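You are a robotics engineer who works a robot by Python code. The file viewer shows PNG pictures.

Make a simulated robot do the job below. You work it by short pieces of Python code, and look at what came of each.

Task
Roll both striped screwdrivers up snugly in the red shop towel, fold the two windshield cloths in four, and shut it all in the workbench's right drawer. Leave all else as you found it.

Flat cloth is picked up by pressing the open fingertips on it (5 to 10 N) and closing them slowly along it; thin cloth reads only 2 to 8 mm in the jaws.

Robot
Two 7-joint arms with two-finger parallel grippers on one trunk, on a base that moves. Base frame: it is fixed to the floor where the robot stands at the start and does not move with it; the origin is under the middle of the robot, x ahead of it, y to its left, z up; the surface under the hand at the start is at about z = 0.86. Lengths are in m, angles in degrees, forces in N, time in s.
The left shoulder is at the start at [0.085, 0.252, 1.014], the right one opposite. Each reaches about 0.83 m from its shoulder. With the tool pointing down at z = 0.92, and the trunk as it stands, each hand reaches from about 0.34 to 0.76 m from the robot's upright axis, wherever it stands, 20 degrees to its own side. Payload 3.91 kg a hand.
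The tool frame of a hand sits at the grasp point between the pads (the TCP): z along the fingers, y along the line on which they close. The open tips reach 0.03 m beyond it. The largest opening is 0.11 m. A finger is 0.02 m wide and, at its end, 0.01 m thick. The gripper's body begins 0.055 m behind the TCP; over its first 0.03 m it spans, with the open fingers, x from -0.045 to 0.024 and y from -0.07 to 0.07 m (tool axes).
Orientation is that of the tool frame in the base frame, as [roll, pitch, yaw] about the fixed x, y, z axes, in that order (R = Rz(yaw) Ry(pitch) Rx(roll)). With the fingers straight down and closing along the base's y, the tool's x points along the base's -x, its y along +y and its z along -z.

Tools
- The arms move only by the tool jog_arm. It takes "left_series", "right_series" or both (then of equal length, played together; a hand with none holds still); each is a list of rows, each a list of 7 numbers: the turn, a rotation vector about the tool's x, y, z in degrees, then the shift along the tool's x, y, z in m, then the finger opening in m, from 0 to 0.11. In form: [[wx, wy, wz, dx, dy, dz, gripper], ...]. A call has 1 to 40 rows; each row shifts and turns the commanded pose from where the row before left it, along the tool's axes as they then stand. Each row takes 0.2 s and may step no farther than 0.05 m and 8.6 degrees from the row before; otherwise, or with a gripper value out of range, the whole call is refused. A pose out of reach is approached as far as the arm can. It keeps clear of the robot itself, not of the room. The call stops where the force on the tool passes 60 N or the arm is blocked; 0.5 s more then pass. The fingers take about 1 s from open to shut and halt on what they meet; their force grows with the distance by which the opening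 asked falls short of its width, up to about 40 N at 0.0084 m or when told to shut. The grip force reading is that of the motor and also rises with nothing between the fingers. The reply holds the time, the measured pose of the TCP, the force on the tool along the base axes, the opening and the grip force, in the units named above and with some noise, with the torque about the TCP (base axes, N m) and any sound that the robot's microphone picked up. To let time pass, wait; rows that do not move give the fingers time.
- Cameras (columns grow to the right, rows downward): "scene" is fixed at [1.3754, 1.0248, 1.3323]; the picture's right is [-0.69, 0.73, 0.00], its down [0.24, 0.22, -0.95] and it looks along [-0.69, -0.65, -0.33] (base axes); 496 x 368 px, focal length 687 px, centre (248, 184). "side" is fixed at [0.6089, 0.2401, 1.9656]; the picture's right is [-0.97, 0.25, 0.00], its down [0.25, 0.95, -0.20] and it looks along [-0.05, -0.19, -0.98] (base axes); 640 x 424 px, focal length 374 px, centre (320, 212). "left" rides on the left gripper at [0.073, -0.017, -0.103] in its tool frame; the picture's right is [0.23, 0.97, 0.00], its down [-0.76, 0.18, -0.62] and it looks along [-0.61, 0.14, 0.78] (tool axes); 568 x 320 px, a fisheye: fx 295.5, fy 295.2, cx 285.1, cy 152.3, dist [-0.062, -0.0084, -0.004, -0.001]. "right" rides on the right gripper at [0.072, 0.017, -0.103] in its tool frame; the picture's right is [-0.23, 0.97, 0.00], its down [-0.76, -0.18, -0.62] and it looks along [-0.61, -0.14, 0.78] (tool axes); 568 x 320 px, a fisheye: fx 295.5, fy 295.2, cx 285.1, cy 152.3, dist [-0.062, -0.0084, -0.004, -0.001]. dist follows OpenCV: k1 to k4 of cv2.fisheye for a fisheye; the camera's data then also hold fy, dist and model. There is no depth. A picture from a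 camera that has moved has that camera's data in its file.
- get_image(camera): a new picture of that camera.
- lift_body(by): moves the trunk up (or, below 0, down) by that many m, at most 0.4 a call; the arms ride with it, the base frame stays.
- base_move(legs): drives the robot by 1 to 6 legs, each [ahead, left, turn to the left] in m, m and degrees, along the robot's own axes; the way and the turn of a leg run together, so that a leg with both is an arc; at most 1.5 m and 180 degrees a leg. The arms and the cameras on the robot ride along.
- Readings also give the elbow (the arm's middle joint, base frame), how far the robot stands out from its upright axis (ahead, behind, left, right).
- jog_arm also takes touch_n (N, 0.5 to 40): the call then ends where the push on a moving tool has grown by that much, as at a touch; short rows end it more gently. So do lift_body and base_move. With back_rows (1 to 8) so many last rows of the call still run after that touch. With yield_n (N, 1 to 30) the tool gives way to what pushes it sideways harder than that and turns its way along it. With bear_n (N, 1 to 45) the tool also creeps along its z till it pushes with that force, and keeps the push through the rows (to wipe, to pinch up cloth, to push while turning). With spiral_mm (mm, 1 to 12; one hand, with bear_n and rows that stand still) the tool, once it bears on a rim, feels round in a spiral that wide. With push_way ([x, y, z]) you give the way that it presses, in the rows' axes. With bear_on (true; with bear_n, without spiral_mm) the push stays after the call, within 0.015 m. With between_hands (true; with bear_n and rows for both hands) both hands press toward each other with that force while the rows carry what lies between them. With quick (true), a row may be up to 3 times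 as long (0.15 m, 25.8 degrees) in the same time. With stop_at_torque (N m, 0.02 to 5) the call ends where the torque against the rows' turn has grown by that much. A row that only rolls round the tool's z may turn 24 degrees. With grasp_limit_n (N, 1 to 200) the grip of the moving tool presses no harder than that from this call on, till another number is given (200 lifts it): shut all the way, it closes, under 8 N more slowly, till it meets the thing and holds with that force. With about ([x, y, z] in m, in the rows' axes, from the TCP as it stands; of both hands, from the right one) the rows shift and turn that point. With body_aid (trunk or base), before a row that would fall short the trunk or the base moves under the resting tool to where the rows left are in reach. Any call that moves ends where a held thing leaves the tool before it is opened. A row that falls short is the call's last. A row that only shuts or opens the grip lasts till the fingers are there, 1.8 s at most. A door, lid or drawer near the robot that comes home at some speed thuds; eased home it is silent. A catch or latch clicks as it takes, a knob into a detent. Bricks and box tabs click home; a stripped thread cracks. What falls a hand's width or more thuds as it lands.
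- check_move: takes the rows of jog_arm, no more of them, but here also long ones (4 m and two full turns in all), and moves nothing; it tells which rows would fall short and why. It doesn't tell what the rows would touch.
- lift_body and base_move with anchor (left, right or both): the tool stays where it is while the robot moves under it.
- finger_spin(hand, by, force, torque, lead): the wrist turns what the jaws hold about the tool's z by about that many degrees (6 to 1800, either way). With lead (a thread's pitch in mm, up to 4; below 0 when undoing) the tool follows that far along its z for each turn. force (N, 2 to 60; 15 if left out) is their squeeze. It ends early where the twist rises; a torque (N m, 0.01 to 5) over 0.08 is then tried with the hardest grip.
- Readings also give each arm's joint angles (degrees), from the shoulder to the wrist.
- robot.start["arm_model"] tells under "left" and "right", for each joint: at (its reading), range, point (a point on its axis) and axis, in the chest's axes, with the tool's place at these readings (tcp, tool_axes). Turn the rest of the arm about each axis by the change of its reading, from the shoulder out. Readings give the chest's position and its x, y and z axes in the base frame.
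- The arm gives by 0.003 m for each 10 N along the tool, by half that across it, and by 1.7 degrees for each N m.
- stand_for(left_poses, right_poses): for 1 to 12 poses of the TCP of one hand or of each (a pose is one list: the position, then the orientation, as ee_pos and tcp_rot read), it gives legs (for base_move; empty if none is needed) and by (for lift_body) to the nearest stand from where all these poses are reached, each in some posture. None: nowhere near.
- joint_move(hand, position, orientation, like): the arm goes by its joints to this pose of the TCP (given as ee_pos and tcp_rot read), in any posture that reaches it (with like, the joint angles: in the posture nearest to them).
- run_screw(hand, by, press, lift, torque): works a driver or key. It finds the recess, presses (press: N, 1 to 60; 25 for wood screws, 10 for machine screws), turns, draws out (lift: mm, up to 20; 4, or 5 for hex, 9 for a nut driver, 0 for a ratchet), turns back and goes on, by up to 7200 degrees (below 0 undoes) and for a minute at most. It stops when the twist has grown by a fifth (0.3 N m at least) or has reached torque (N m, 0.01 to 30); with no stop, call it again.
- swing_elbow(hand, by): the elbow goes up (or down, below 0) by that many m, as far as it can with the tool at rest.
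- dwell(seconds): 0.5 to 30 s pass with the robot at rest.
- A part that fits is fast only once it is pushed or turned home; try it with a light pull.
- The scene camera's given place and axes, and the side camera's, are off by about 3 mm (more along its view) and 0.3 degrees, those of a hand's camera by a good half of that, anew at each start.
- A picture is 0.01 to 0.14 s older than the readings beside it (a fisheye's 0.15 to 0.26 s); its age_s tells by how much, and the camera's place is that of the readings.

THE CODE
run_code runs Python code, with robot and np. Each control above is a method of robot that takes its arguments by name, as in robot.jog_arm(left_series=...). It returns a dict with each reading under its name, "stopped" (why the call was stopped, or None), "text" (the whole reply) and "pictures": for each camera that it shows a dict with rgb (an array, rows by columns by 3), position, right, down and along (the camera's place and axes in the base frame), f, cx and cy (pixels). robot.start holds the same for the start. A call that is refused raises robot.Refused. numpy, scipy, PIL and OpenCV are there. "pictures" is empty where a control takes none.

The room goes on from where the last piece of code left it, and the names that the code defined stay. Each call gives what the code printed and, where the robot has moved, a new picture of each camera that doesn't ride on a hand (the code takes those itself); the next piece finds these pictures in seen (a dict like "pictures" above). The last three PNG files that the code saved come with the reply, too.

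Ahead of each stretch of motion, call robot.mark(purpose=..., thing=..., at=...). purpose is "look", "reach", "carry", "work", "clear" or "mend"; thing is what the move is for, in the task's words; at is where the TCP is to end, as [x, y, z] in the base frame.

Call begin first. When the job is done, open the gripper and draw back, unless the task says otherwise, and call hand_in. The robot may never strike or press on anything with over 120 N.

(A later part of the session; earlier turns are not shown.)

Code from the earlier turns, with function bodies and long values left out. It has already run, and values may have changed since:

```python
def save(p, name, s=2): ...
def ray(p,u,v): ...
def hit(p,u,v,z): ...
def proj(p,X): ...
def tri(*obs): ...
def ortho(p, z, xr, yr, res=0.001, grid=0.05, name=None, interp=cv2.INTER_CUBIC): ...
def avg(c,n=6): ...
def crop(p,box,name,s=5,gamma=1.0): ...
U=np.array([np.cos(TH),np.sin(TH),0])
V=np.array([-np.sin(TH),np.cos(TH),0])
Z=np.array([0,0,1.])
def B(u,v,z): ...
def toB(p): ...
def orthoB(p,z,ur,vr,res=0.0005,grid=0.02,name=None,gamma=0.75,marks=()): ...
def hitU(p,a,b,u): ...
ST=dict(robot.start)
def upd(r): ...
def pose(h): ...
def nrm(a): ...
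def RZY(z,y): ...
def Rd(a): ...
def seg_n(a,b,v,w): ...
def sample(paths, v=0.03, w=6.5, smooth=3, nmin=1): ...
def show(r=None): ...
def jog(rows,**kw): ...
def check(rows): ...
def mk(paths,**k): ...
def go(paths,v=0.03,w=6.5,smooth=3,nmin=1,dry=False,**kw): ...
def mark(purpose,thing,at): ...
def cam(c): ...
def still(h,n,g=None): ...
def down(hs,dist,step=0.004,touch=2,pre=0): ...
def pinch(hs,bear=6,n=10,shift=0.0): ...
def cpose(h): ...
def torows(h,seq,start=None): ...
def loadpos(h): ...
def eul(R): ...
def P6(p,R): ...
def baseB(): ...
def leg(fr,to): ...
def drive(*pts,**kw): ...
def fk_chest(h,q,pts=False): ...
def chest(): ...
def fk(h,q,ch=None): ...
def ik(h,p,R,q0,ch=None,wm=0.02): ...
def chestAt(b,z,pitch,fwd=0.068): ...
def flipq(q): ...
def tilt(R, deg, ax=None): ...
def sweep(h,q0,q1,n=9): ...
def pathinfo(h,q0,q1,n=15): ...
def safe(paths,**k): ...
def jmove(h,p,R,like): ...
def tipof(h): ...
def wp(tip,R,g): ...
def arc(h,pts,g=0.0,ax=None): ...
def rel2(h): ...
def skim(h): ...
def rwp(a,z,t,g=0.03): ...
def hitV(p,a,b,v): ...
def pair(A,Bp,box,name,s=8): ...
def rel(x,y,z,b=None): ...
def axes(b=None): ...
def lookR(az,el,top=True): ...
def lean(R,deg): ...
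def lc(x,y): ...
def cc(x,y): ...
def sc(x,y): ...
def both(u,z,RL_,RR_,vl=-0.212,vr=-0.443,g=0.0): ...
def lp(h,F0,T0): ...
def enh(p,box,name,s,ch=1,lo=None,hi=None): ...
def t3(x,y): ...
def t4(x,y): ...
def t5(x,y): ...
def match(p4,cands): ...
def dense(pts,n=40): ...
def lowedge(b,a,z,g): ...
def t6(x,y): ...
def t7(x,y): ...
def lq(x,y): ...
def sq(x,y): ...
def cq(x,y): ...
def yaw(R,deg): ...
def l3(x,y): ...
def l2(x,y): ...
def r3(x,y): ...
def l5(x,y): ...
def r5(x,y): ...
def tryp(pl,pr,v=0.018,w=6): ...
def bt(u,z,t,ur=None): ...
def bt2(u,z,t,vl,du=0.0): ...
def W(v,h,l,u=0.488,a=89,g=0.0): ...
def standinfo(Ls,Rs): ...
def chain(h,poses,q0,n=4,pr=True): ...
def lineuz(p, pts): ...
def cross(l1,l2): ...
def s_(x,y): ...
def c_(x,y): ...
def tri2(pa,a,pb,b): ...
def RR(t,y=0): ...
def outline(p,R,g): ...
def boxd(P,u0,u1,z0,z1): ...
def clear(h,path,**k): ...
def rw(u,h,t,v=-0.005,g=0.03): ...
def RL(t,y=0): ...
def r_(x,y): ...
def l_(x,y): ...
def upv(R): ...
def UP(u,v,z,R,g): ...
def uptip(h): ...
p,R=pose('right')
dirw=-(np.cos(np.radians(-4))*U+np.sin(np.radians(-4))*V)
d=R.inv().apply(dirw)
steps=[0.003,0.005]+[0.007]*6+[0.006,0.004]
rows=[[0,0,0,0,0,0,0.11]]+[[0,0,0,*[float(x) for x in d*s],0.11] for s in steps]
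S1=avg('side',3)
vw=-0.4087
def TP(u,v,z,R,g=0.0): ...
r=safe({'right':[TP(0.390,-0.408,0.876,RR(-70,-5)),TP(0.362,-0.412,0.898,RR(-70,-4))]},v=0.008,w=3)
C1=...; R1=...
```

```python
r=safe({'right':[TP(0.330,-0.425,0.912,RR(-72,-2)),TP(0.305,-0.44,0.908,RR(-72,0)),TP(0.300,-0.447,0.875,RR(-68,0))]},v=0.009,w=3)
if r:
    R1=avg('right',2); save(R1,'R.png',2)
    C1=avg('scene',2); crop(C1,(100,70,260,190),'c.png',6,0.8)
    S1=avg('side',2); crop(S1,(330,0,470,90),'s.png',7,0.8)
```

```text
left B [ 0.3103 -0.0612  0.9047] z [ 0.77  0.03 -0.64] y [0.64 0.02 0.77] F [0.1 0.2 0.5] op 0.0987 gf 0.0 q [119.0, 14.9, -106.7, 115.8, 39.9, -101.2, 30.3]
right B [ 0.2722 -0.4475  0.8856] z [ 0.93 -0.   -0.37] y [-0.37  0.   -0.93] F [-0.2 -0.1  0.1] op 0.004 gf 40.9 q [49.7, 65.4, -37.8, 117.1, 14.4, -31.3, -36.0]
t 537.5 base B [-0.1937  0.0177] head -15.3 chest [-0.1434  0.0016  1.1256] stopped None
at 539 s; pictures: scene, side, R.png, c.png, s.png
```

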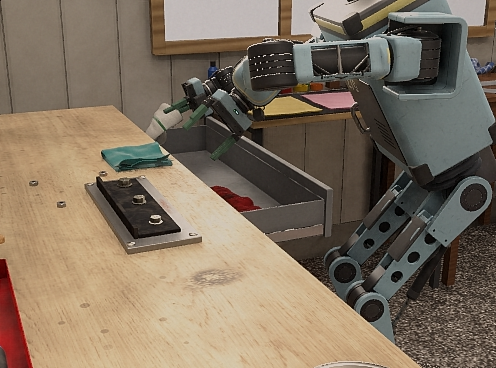

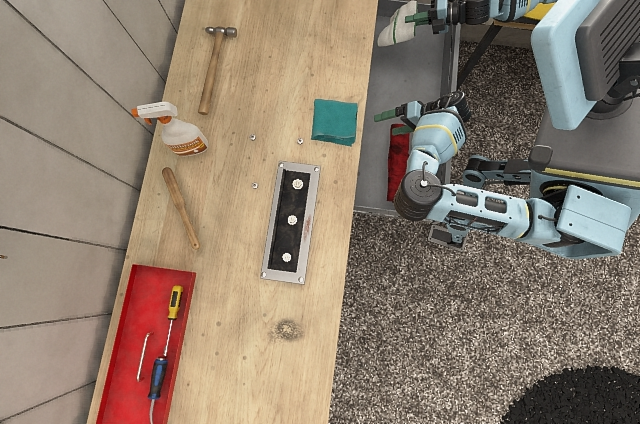

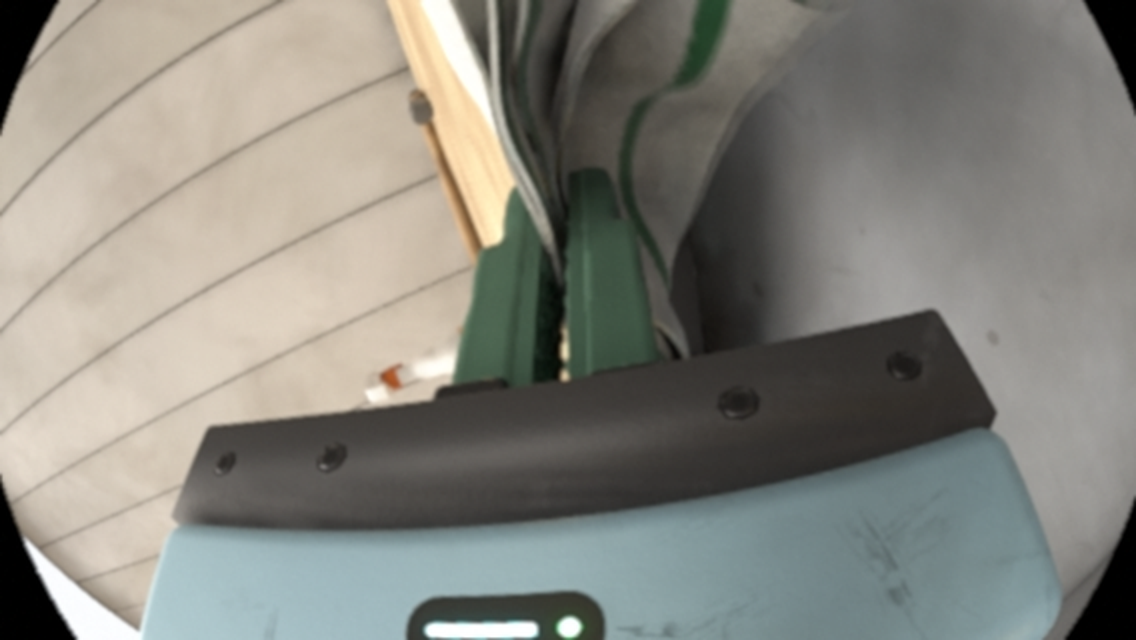

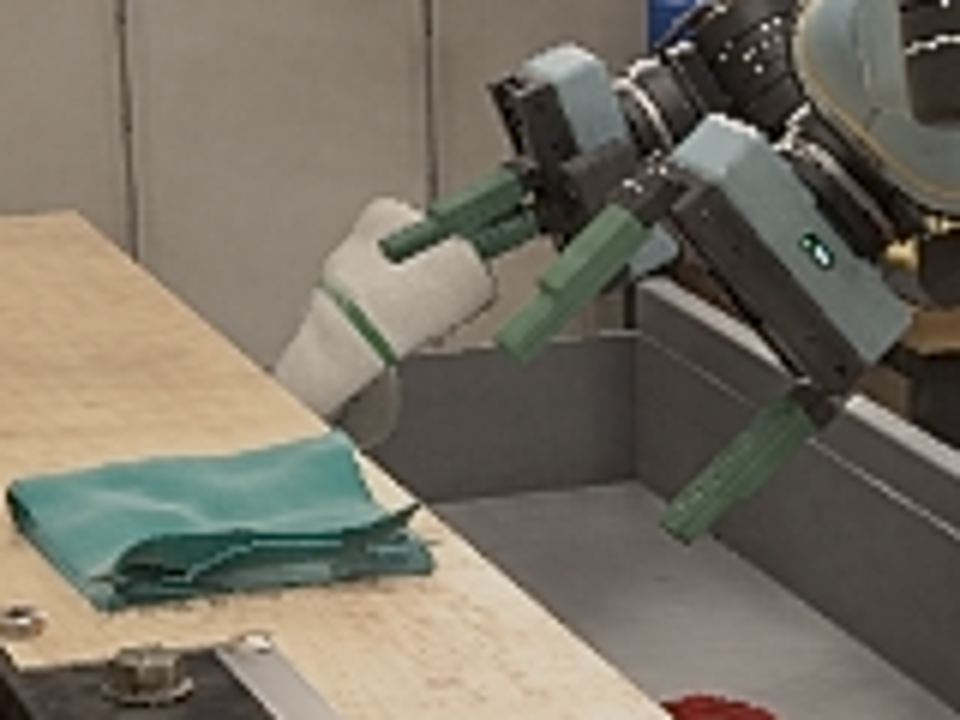

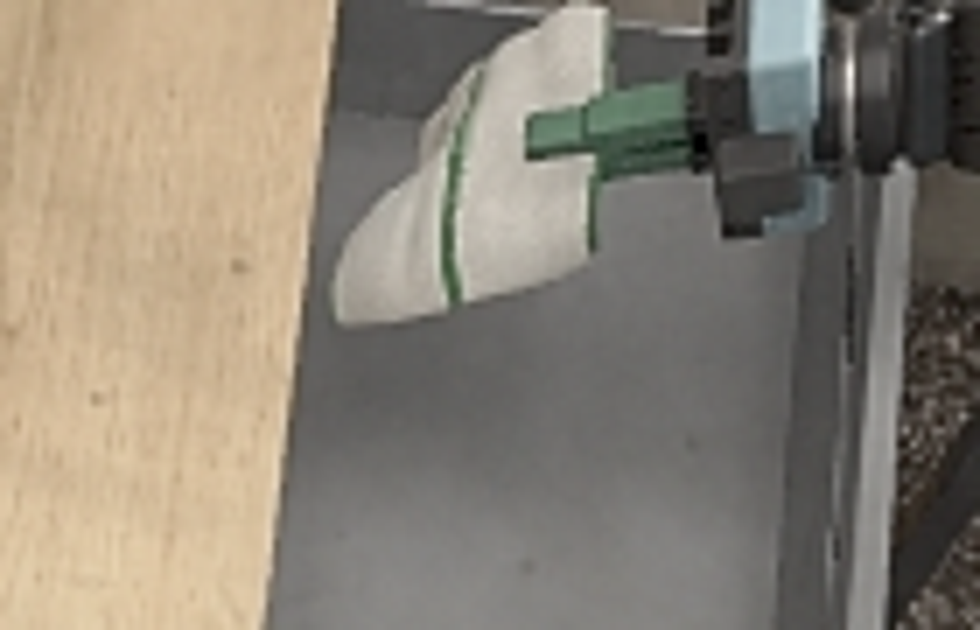

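```python
pw=[TP(0.335,-0.462,0.842,RR(-68)),TP(0.370,-0.470,0.817,RR(-66)),TP(0.357,-0.465,0.790,RR(-62)),TP(0.326,-0.455,0.765,RR(-54)),TP(0.300,-0.447,0.747,RR(-46))]
s=sample({'right':pw},v=0.008,w=3)['right']
print('min clearances',np.min([[boxd(outline(*a),0.10,0.116,0.69,0.808),boxd(outline(*a),0.116,0.13,0.70,0.781),boxd(outline(*a),0.13,0.6,0.70,0.712),boxd(outline(*a),0.396,0.9,0.82,0.86)] for a in s],0).round(3))
r=safe({'right':pw},v=0.008,w=3)
if r:
    R1=avg('right',2); save(R1,'R.png',2)
    C1=avg('scene',2); crop(C1,(120,90,280,210),'c.png',6,0.8)
    S1=avg('side',3); crop(S1,(330,0,470,90),'s.png',7,0.8)
```

```text
min clearances [0.039 0.039 0.028 0.025]
left B [ 0.3102 -0.0612  0.9047] z [ 0.77  0.03 -0.64] y [0.64 0.02 0.77] F [0.2 0.2 0.5] op 0.0987 gf 0.0 q [119.0, 14.9, -106.7, 115.8, 39.9, -101.2, 30.3]
right B [ 0.2783 -0.4465  0.7672] z [ 0.72 -0.   -0.69] y [-0.69 -0.   -0.72] F [ 0.2 -0.2  0.1] op 0.004 gf 40.1 q [64.5, 59.4, -58.4, 103.0, 34.4, -39.2, -51.4]
t 544.7 base B [-0.1937  0.0177] head -15.3 chest [-0.1434  0.0016  1.1256] stopped None
at 545 s; pictures: scene, side, R.png, c.png, s.png
```

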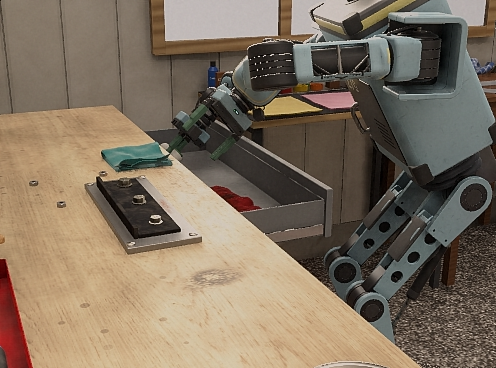

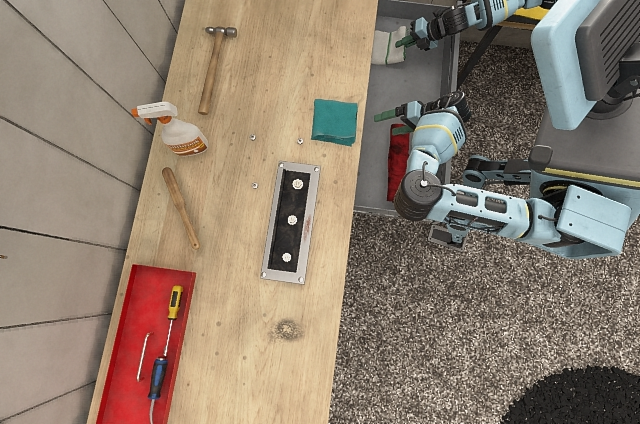

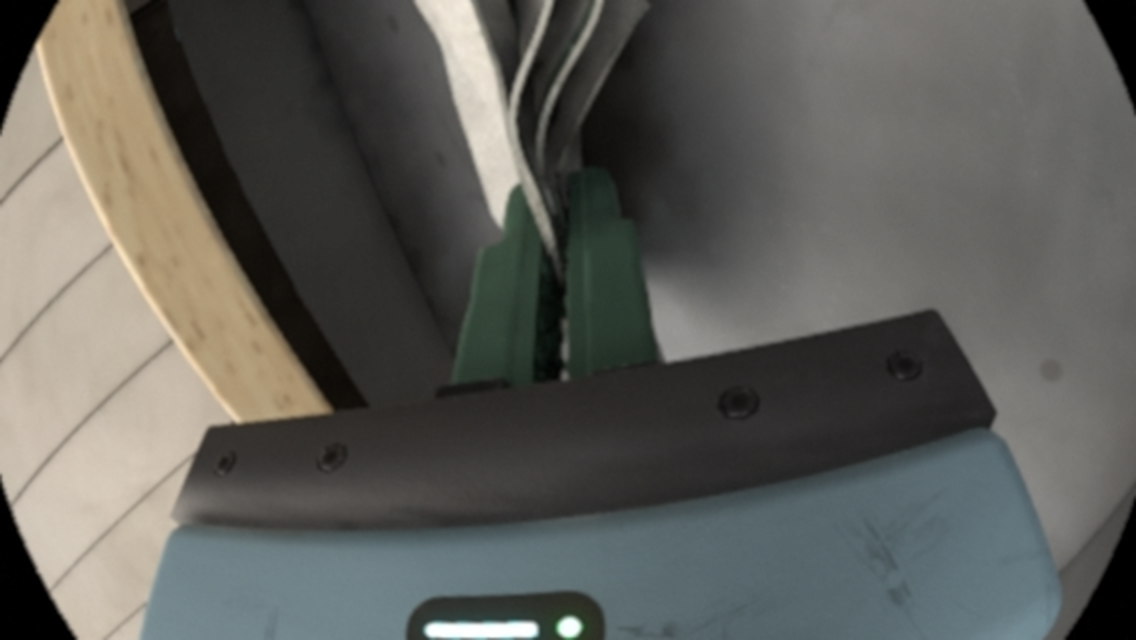

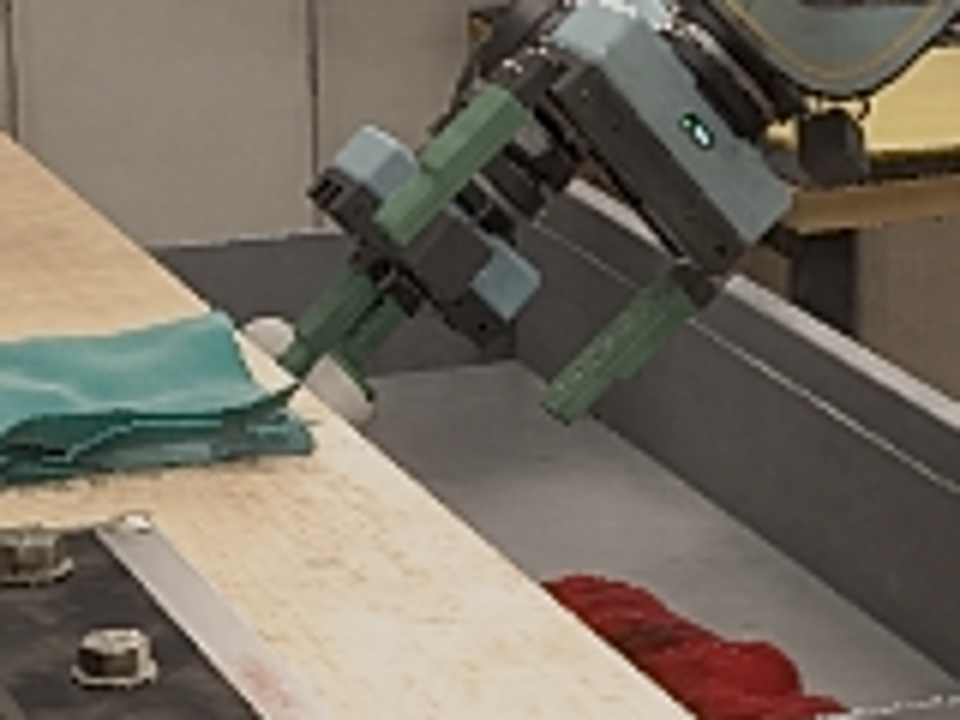

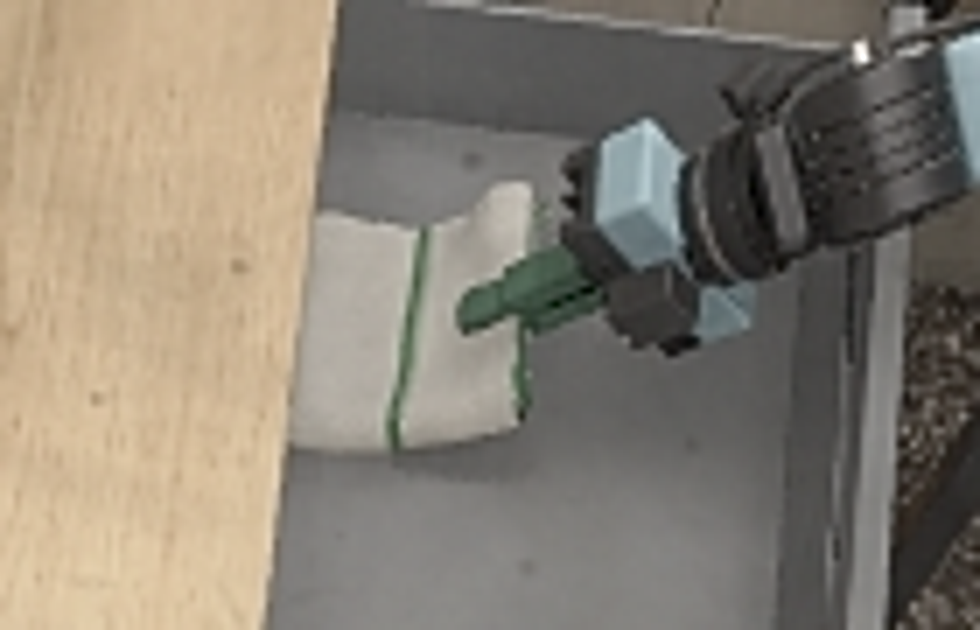

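```python
r=safe({'right':[TP(0.281,-0.445,0.739,RR(-43)),TP(0.279,-0.443,0.727,RR(-41))]},v=0.006,w=3)
if r:
    p,R=pose('right'); up=upv(R); zt=R.apply([0,0,1])
    mark('clear','white windshield cloth',p+up*0.012-zt*0.07+Z*0.03)
    r=safe({'right':[(p+up*0.010,R,0.03),(p+up*0.008-zt*0.04,R,0.034),(p+up*0.012-zt*0.055+Z*0.03,RR(-40),0.036)]},v=[0.005,0.009,0.014],smooth=2)
    R1=avg('right',3); save(R1,'R.png',2)
    S1=avg('side',4); crop(S1,(330,0,470,90),'s.png',7,0.8)
```

```text
left B [ 0.3102 -0.0612  0.9047] z [ 0.77  0.03 -0.64] y [0.64 0.02 0.77] F [0.3 0.2 0.6] op 0.0987 gf 0.1 q [119.0, 14.9, -106.7, 115.8, 39.9, -101.2, 30.3]
right B [ 0.2589 -0.4434  0.7505] z [ 0.66 -0.   -0.75] y [-0.75 -0.   -0.66] F [ 0.1 -0.2  0.4] op 0.004 gf 39.6 q [64.2, 60.1, -59.8, 104.1, 36.9, -42.4, -52.3]
t 547.0 base B [-0.1937  0.0177] head -15.3 chest [-0.1434  0.0016  1.1256] stopped None
left B [ 0.3102 -0.0612  0.9047] z [ 0.77  0.03 -0.64] y [0.64 0.02 0.77] F [0.  0.2 0.4] op 0.0987 gf 0.2 q [119.0, 14.9, -106.7, 115.8, 39.9, -101.2, 30.3]
right B [ 0.2321 -0.4437  0.8299] z [ 0.64  0.   -0.77] y [-0.77  0.01 -0.64] F [-0.1 -0.4  0.3] op 0.0363 gf 0.0 q [68.0, 69.0, -56.3, 116.6, 45.9, -50.3, -51.9]
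t 549.5 base B [-0.1937  0.0177] head -15.3 chest [-0.1434  0.0017  1.1256] stopped None
at 550 s; pictures: scene, side, R.png, s.png
```

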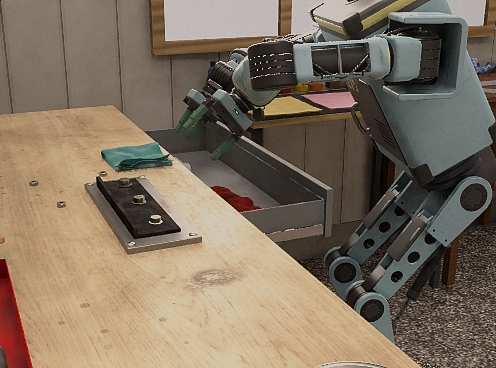

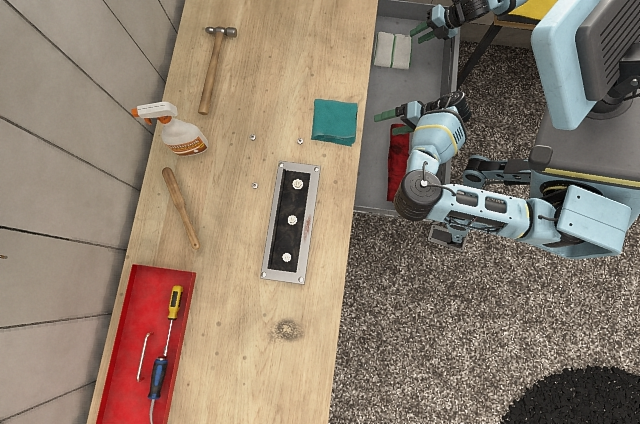

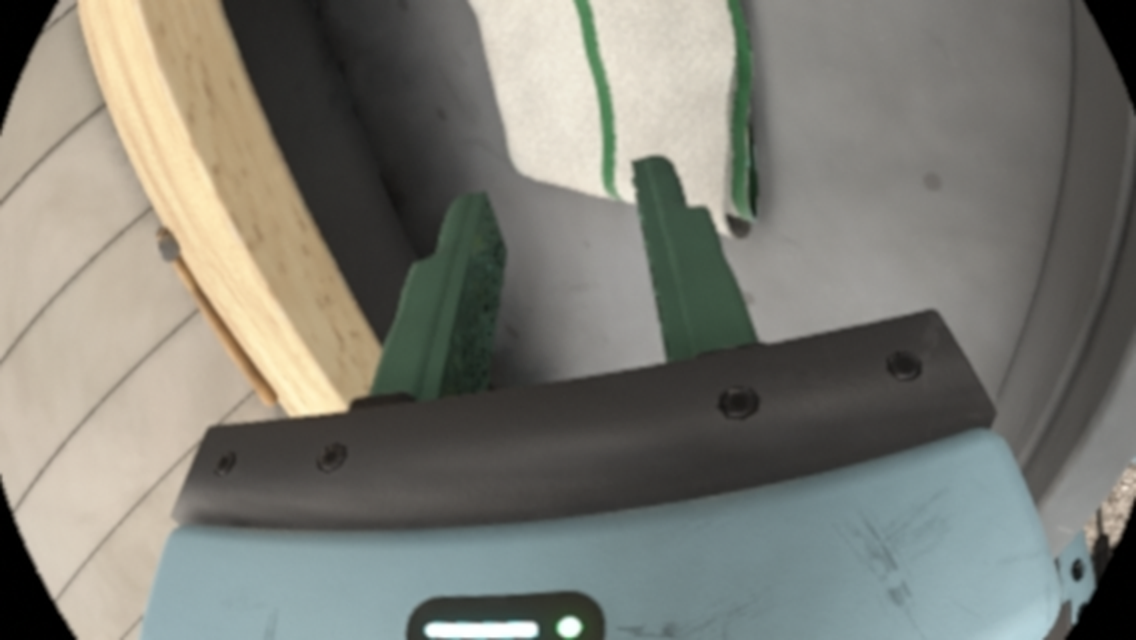

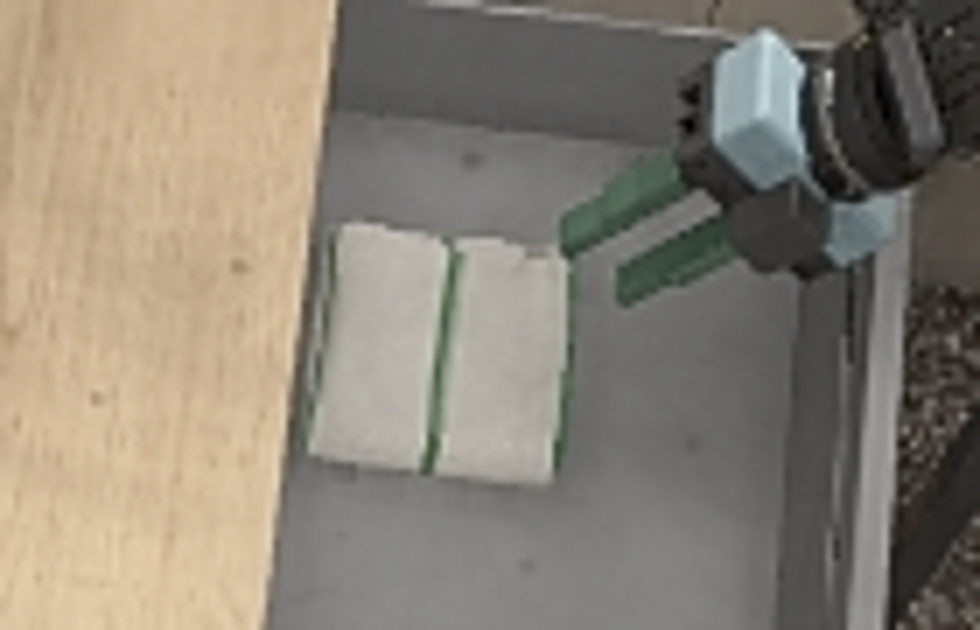

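```python
Rt=RL(-50,1); vt=-0.061
mark('reach','teal windshield cloth',UP(0.460,vt,0.866,Rt,0.11)[0])
paths={'left':[UP(0.438,vt,0.908,Rt,0.11),UP(0.460,vt,0.886,Rt,0.11)],
       'right':[(B(0.225,-0.445,0.895),RR(-58),0.036),(B(0.20,-0.44,0.92),RR(-74),0.036)]}
r=safe(paths,v=[0.022,0.012])
if r:
    r=down(['left'],0.03,step=0.003,touch=2)
    print(uptip('left').round(4))
    L1=avg('left',4); save(L1,'L.png',2)
    S1=avg('side',3); crop(S1,(290,70,430,170),'s.png',7,0.8)
```

```text
left B [ 0.4022 -0.0623  0.8634] z [ 0.76  0.01 -0.65] y [0.65 0.01 0.76] F [-0.1  0.2  0.8] op 0.1099 gf 0.0 q [116.1, 17.3, -109.5, 99.6, 34.9, -84.7, 21.3]
right B [ 0.2001 -0.4387  0.9201] z [ 0.96  0.   -0.28] y [-0.28 -0.01 -0.96] F [ 0.2 -0.1  0.5] op 0.0363 gf 0.1 q [40.0, 83.4, -38.5, 131.4, -17.7, -31.0, 2.9]
t 551.8 base B [-0.1937  0.0177] head -15.3 chest [-0.1435  0.0016  1.1256] stopped None
left B [ 0.4023 -0.0619  0.8411] z [ 0.76  0.01 -0.64] y [0.64 0.01 0.76] F [0.5 0.2 2. ] op 0.1099 gf 0.6 q [113.6, 16.8, -110.5, 97.9, 32.4, -83.7, 22.3]
right B [ 0.1998 -0.4387  0.9199] z [ 0.96  0.   -0.28] y [-0.28 -0.01 -0.96] F [ 0.2 -0.1  0.5] op 0.0363 gf 0.0 q [40.0, 83.5, -38.5, 131.4, -17.7, -31.0, 2.9]
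t 554.2 base B [-0.1937  0.0177] head -15.3 chest [-0.1435  0.0016  1.1255] stopped stopped in row 10 (left hand): the force on the tool changed by as much as was asked; the commanded pose now lies on the row's line, as far along as the tool got
[ 0.4606 -0.0608  0.8638]
at 554 s; pictures: scene, side, L.png, s.png
```

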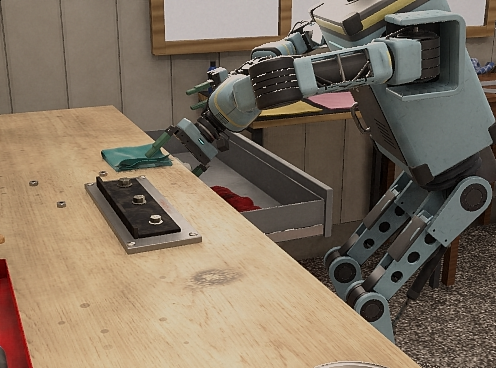

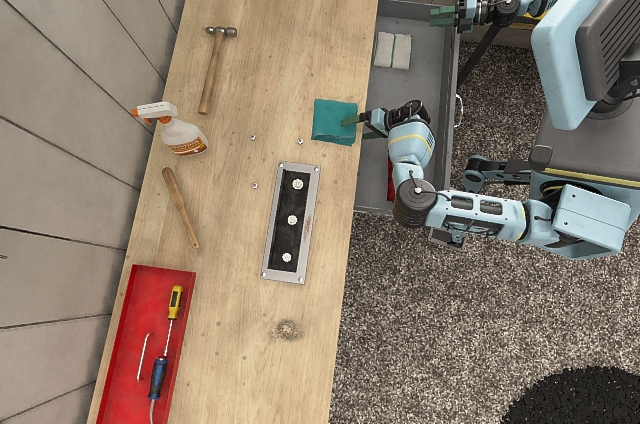

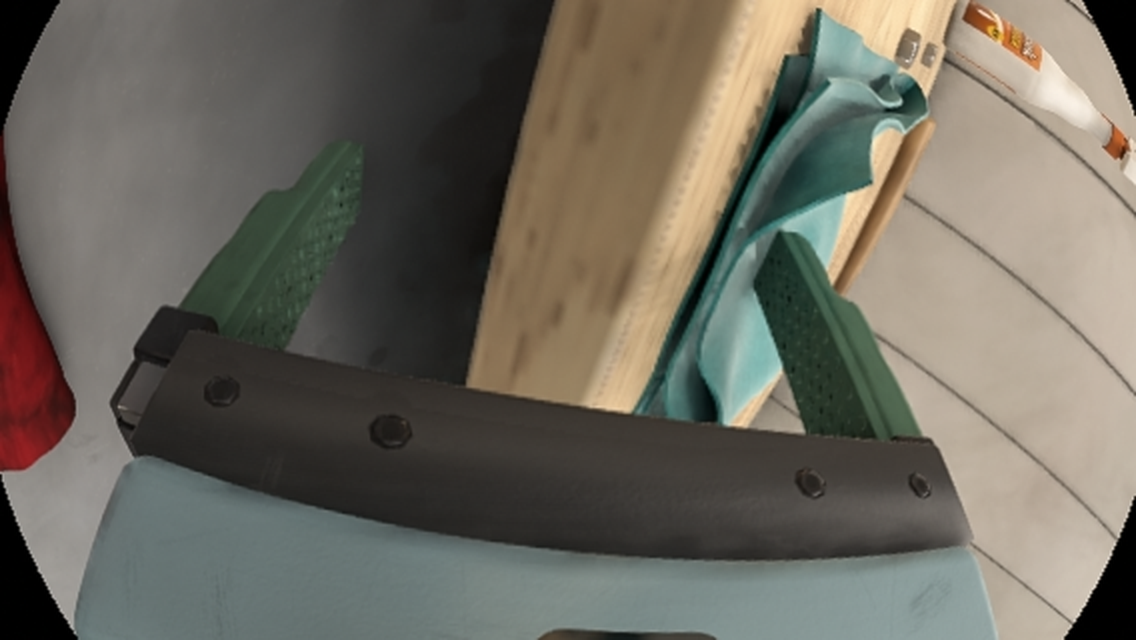

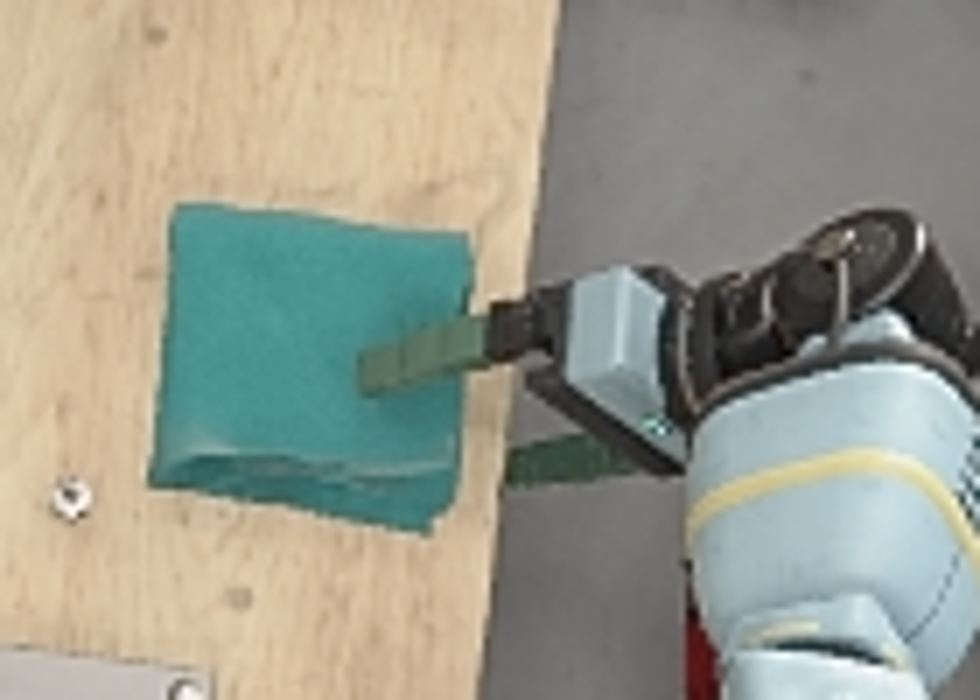

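```python
e=[toB(hit(L1,x,y,0.858)).round(3) for x,y in ((370,8),(338,95),(298,195))]; print('edge',e)
p,R=pose('left'); d=R.inv().apply(-U)
steps=[0.003,0.005]+[0.007]*6+[0.005,0.003]
mark('work','teal windshield cloth',p-U*sum(steps))
rows=[[0,0,0,0,0,0,0.11]]+[[0,0,0,*[float(x) for x in d*s],0.11] for s in steps]
r=jog({'left':rows},bear_n=3,push_way=[float(x) for x in R.inv().apply(-Z)]); show(r)
print(uptip('left').round(4))
L1=avg('left',4); save(L1,'L.png',2)
S1=avg('side',3); crop(S1,(290,70,430,170),'s.png',7,0.8)
C1=avg('scene',3); crop(C1,(100,100,240,200),'c.png',7,0.8)
```

```text
edge [array([0.401, 0.002, 0.858]), array([ 0.4  , -0.032,  0.858]), array([ 0.399, -0.083,  0.858])]
left B [ 0.3439 -0.0617  0.8405] z [ 0.77  0.01 -0.64] y [0.64 0.01 0.77] F [1.1 0.3 3. ] op 0.1099 gf 0.9 q [111.9, 15.9, -110.2, 107.3, 30.7, -93.0, 27.9]
right B [ 0.1998 -0.4387  0.92  ] z [ 0.96  0.   -0.28] y [-0.28 -0.01 -0.96] F [ 0.1 -0.1  0.4] op 0.0363 gf 0.1 q [40.0, 83.5, -38.5, 131.4, -17.7, -31.0, 2.9]
t 556.7 base B [-0.1937  0.0177] head -15.3 chest [-0.1436  0.0016  1.1256] stopped None
[ 0.4021 -0.0606  0.8635]
at 557 s; pictures: scene, side, L.png, s.png, c.png
```

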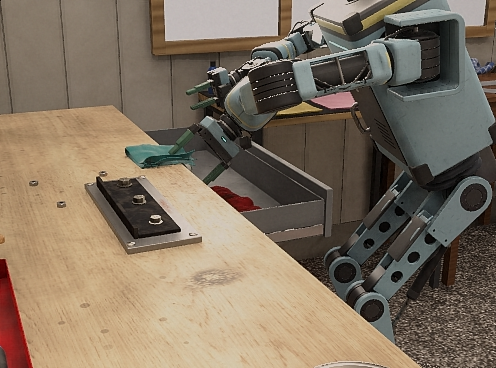

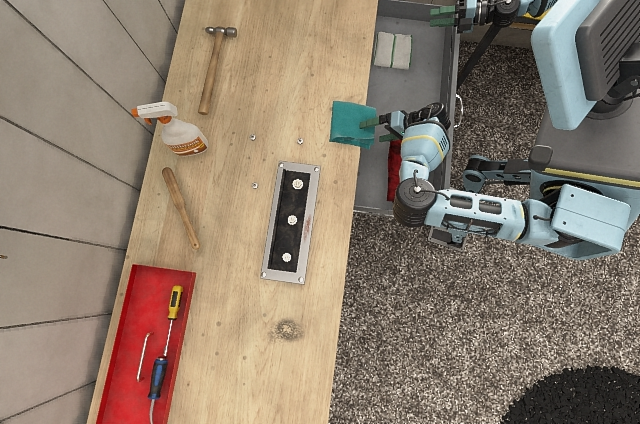

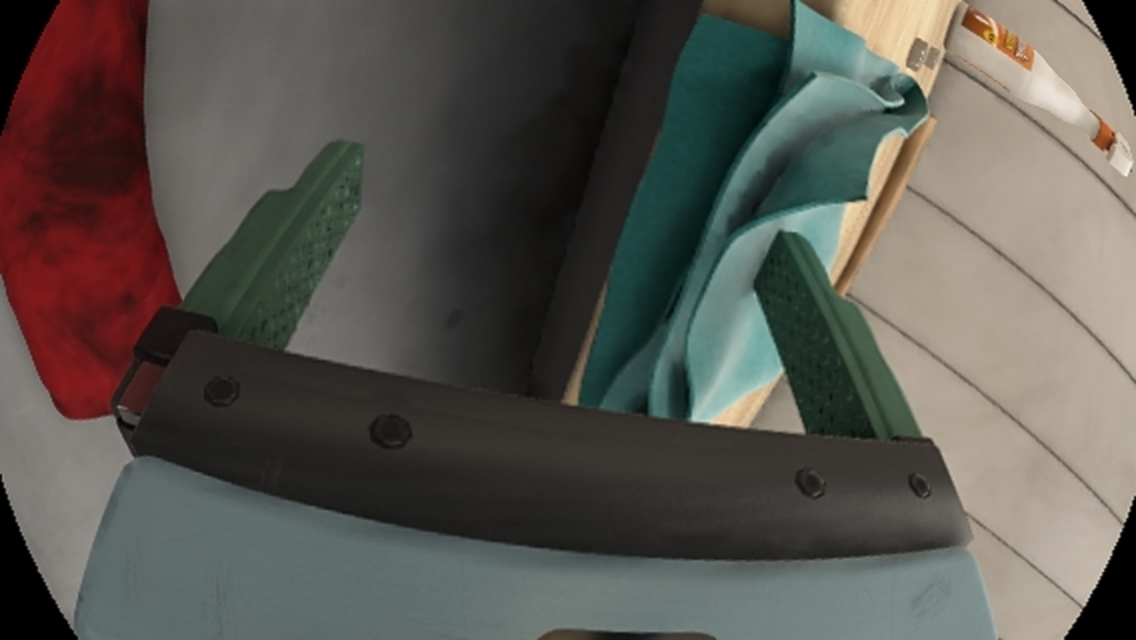

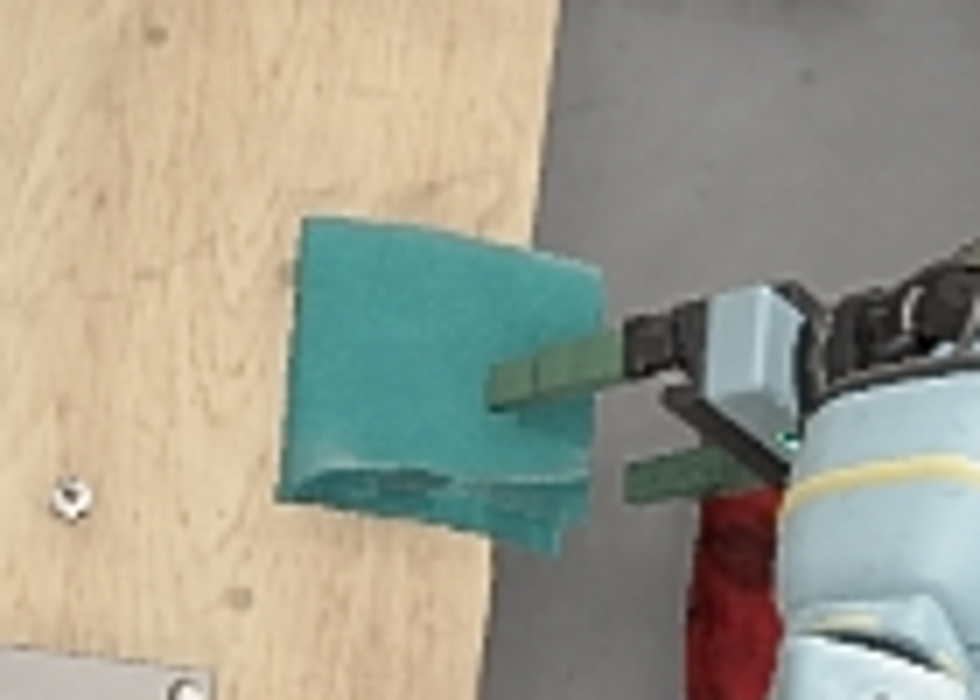

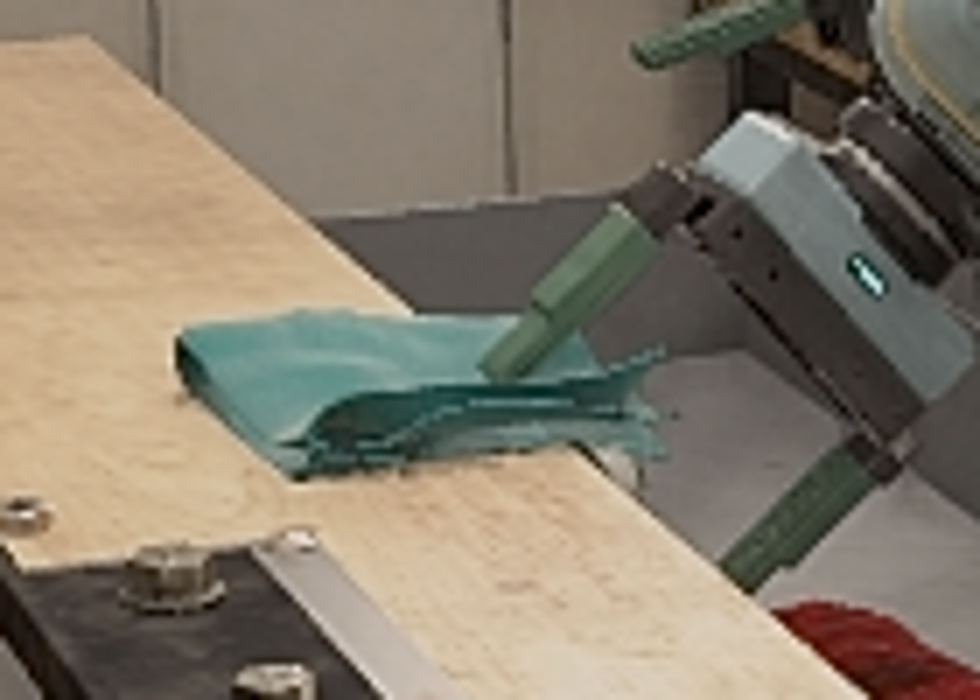

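```python
ln=lineuz(L1,[(350,8),(333,62),(305,137),(295,185)]); print(ln.round(3))
for u in (0.37,0.375,0.38,0.385,0.39):
    print(u,[hitU(L1,x,y,u).round(3) for x,y in ((350,8),(305,137))], 'len from bench corner %.3f'%np.hypot(0.399-u,0.859-hitU(L1,305,137,u)[2]))
print('corner',tri2(L1,(350,8),C1,(100+641/7-0.43,100+490/7-0.43)))
print('bench lower edge',[hitU(L1,x,y,0.399).round(3) for x,y in ((350,3),(287,190))])
for t in (-70,-76,-80):
    print(t); chain('left',[UP(0.401,vt,0.864,RL(t,1),0.085)[:2],UP(0.398,vt,0.868,RL(t,1),0.017)[:2]],ST['left_joint angles'])
```

```text
[[ 0.252  0.894 -0.477]
 [ 0.252  0.894 -0.472]
 [ 0.252  0.894 -0.481]
 [ 0.252  0.894 -0.445]]
0.37 [array([ 0.37 , -0.003,  0.838]), array([ 0.37 , -0.074,  0.837])] len from bench corner 0.036
0.375 [array([ 0.375, -0.004,  0.835]), array([ 0.375, -0.078,  0.835])] len from bench corner 0.034
0.38 [array([ 0.38 , -0.004,  0.833]), array([ 0.38 , -0.081,  0.832])] len from bench corner 0.033
0.385 [array([ 0.385, -0.005,  0.831]), array([ 0.385, -0.085,  0.83 ])] len from bench corner 0.032
0.39 [array([ 0.39 , -0.005,  0.828]), array([ 0.39 , -0.088,  0.828])] len from bench corner 0.033
corner (array([ 0.367, -0.002,  0.836]), np.float64(0.0061))
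bench lower edge [array([ 0.399, -0.003,  0.823]), array([ 0.399, -0.145,  0.824])]
-70
    [ 0.358 -0.062  0.834] [ 64.  14. -67. 103. -32. -93. -13.] err 0.0001 margin 22 elbow [0.15 0.24 0.85]
    [ 0.367 -0.062  0.87 ] [ 50.   2. -46. 106. -43. -83. -34.] err 0.0000 margin 25 elbow [0.08 0.2  0.81]
-76
    [ 0.362 -0.062  0.83 ] [ 66.  15. -72. 101. -36. -92.  -7.] err 0.0000 margin 23 elbow [0.15 0.24 0.86]
    [ 0.367 -0.062  0.867] [ 50.   4. -49. 104. -49. -79. -29.] err 0.0000 margin 27 elbow [0.07 0.21 0.81]
-80
    [ 0.364 -0.062  0.827] [ 53.  10. -59.  98. -51. -80. -15.] err 0.0000 margin 33 elbow [0.09 0.23 0.82]
    [ 0.367 -0.062  0.865] [ 49.   5. -50. 103. -53. -77. -25.] err 0.0000 margin 28 elbow [0.07 0.21 0.81]
at 557 s; pictures: none, as the robot has not moved
```

```python
mark('reach','teal windshield cloth',UP(0.397,vt,0.867,RL(-70,1),0.005)[0])
r=safe({'left':[UP(0.402,vt,0.8648,RL(-68,1),0.092),UP(0.400,vt,0.8665,RL(-70,1),0.04),UP(0.3995,vt,0.873,RL(-70,1),0.017)]},v=0.007,w=3.5,smooth=2)
if r:
    print(uptip('left').round(4), 'elbow',toB(np.array(ST['left_elbow'])).round(3))
    L1=avg('left',3); save(L1,'L0.png',2)
    C1=avg('scene',3); crop(C1,(100,100,240,200),'c.png',7,0.8)
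```

```text
left B [ 0.3678 -0.0621  0.8752] z [ 0.94  0.02 -0.34] y [0.34 0.   0.94] F [0.3 0.2 0.6] op 0.0165 gf 0.1 q [114.0, 12.7, -116.8, 106.3, 15.7, -101.2, 31.9]
right B [ 0.1999 -0.4387  0.92  ] z [ 0.96  0.   -0.28] y [-0.28 -0.01 -0.96] F [ 0.2 -0.1  0.4] op 0.0363 gf 0.1 q [40.0, 83.4, -38.6, 131.4, -17.8, -31.0, 2.9]
t 560.2 base B [-0.1937  0.0177] head -15.3 chest [-0.1435  0.0016  1.126 ] stopped None
[ 0.3988 -0.0616  0.8726] elbow [0.268 0.2   1.077]
at 560 s; pictures: scene, side, L0.png, c.png
```

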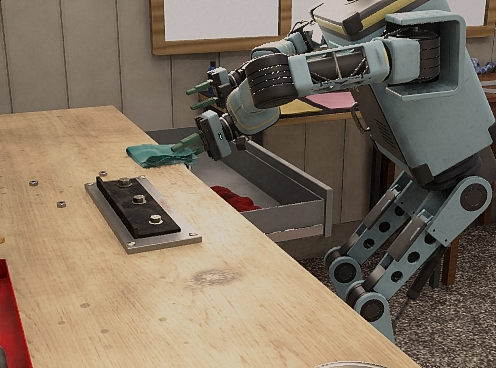

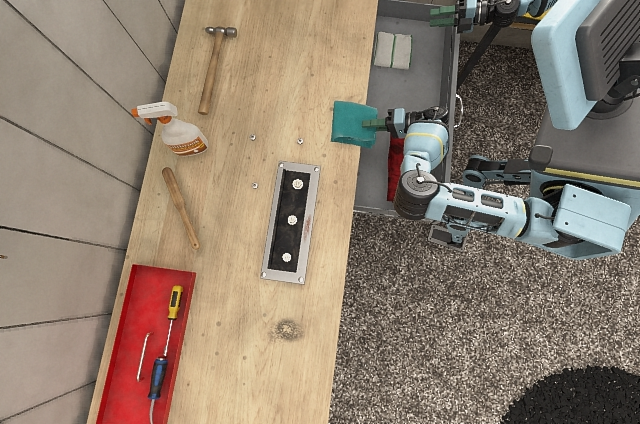

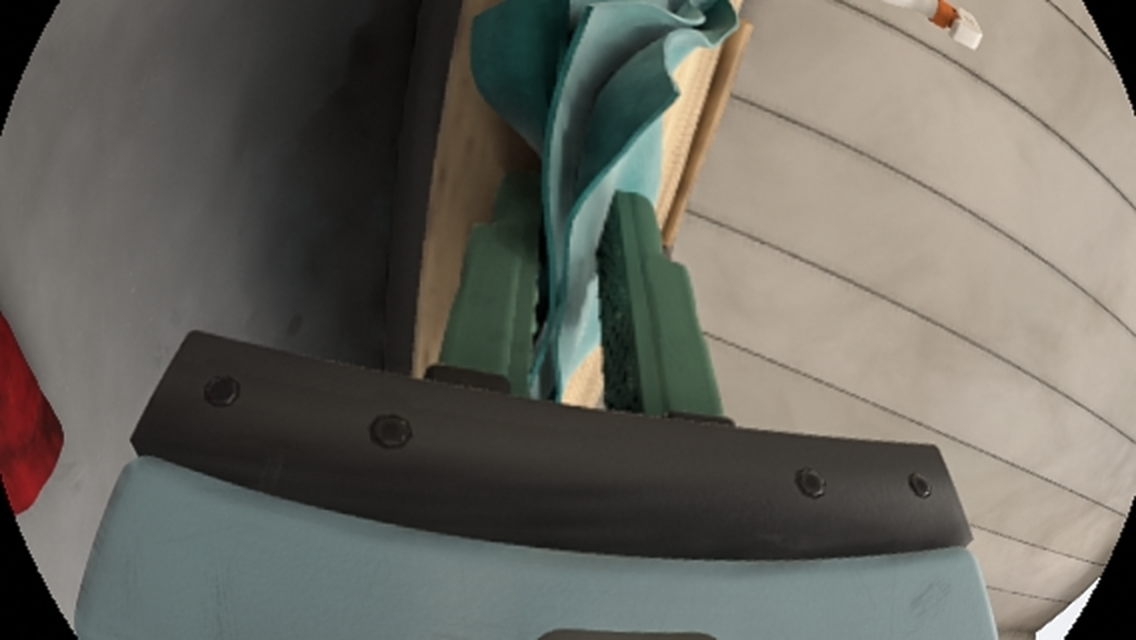

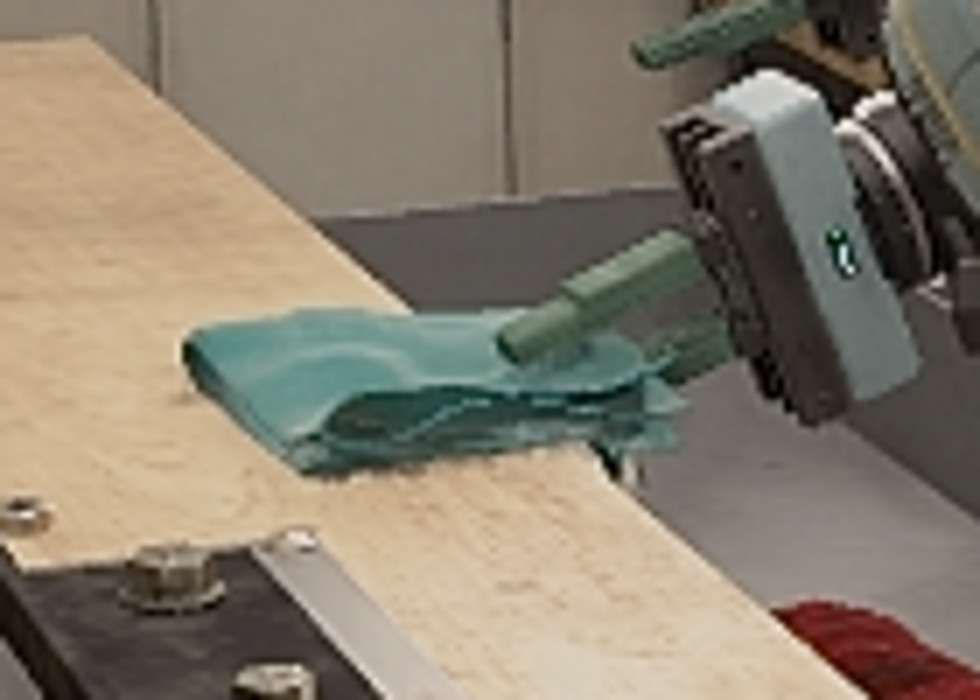

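```python
r=jog({'left':[[0,0,0,0,0,0,0.0]]}); show(r)
L1=avg('left',3); save(L1,'L.png',2)
def tealpath(y):
    return [TP(0.391,-0.063,0.878,RL(-70,0)),TP(0.362,-0.085,0.900,RL(-70,y*0.3)),TP(0.330,-0.13,0.912,RL(-70,y*0.7)),TP(0.303,-0.185,0.908,RL(-70,y)),TP(0.300,-0.225,0.878,RL(-68,y)),
            TP(0.335,-0.235,0.844,RL(-67,y)),TP(0.370,-0.238,0.817,RL(-66,y)),TP(0.357,-0.238,0.790,RL(-62,y)),TP(0.322,-0.240,0.766,RL(-54,y)),TP(0.283,-0.242,0.752,RL(-45,y))]
for y in (-6,-12):
    go({'left':tealpath(y)},v=0.025,w=6,dry=True)
```

```text
left B [ 0.3682 -0.0621  0.8764] z [ 0.94  0.02 -0.34] y [0.34 0.   0.94] F [0.9 0.2 2.8] op 0.0046 gf 39.6 q [114.1, 12.7, -116.7, 106.3, 15.6, -101.3, 31.9]
right B [ 0.1998 -0.4388  0.92  ] z [ 0.96  0.   -0.28] y [-0.28 -0.01 -0.96] F [-0.  -0.2  0.4] op 0.0363 gf 0.1 q [39.9, 83.4, -38.6, 131.4, -17.8, -31.0, 2.9]
t 560.8 base B [-0.1937  0.0177] head -15.3 chest [-0.1436  0.0017  1.126 ] stopped None
19 rows; every row is in reach
19 rows; every row is in reach
at 561 s; pictures: scene, side, L.png
```

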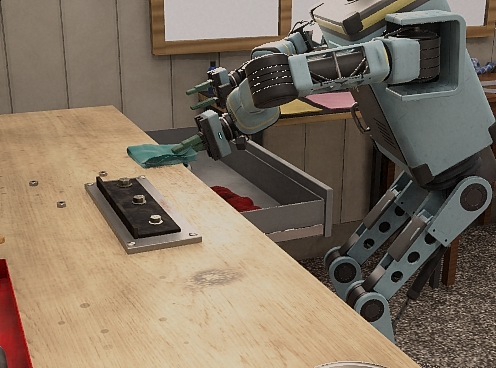

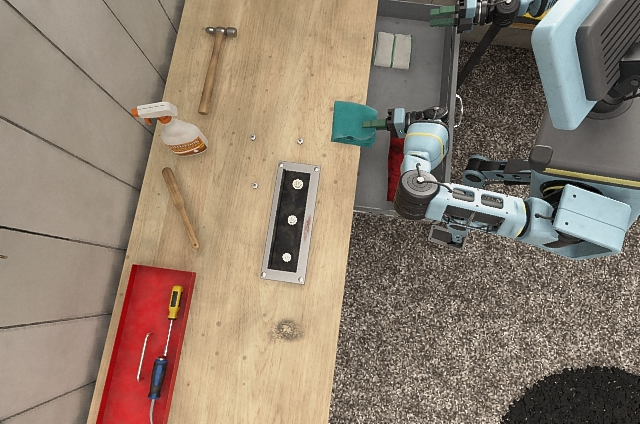

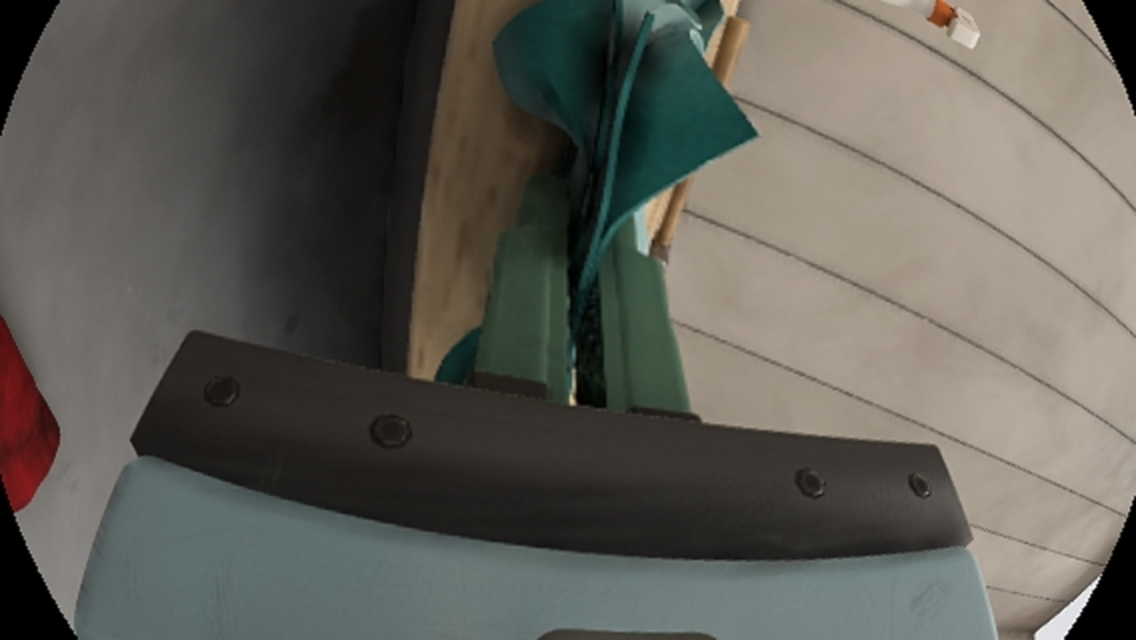

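```python
tp=tealpath(-6)
mark('carry','teal windshield cloth',TP(0.28,-0.245,0.727,RL(-41,-6))[0])
r=safe({'left':tp[:2]},v=0.008,w=3)
if r:
    L1=avg('left',3); save(L1,'L.png',2)
    C1=avg('scene',3); crop(C1,(110,95,250,195),'c.png',7,0.7)
    R1=avg('right',2); save(R1,'R.png',2)
```

```text
left B [ 0.334  -0.0848  0.9103] z [ 0.94 -0.02 -0.35] y [ 0.35 -0.01  0.94] F [0.4 0.5 0.3] op 0.0046 gf 39.9 q [117.0, 9.9, -113.5, 111.4, 19.4, -105.9, 30.7]
right B [ 0.1998 -0.4388  0.9199] z [ 0.96  0.   -0.28] y [-0.28 -0.01 -0.96] F [-0.  -0.2  0.5] op 0.0363 gf 0.1 q [40.1, 83.6, -38.5, 131.5, -17.6, -31.0, 2.9]
t 562.9 base B [-0.1937  0.0177] head -15.3 chest [-0.1434  0.0016  1.1249] stopped None
at 563 s; pictures: scene, side, L.png, c.png, R.png
```

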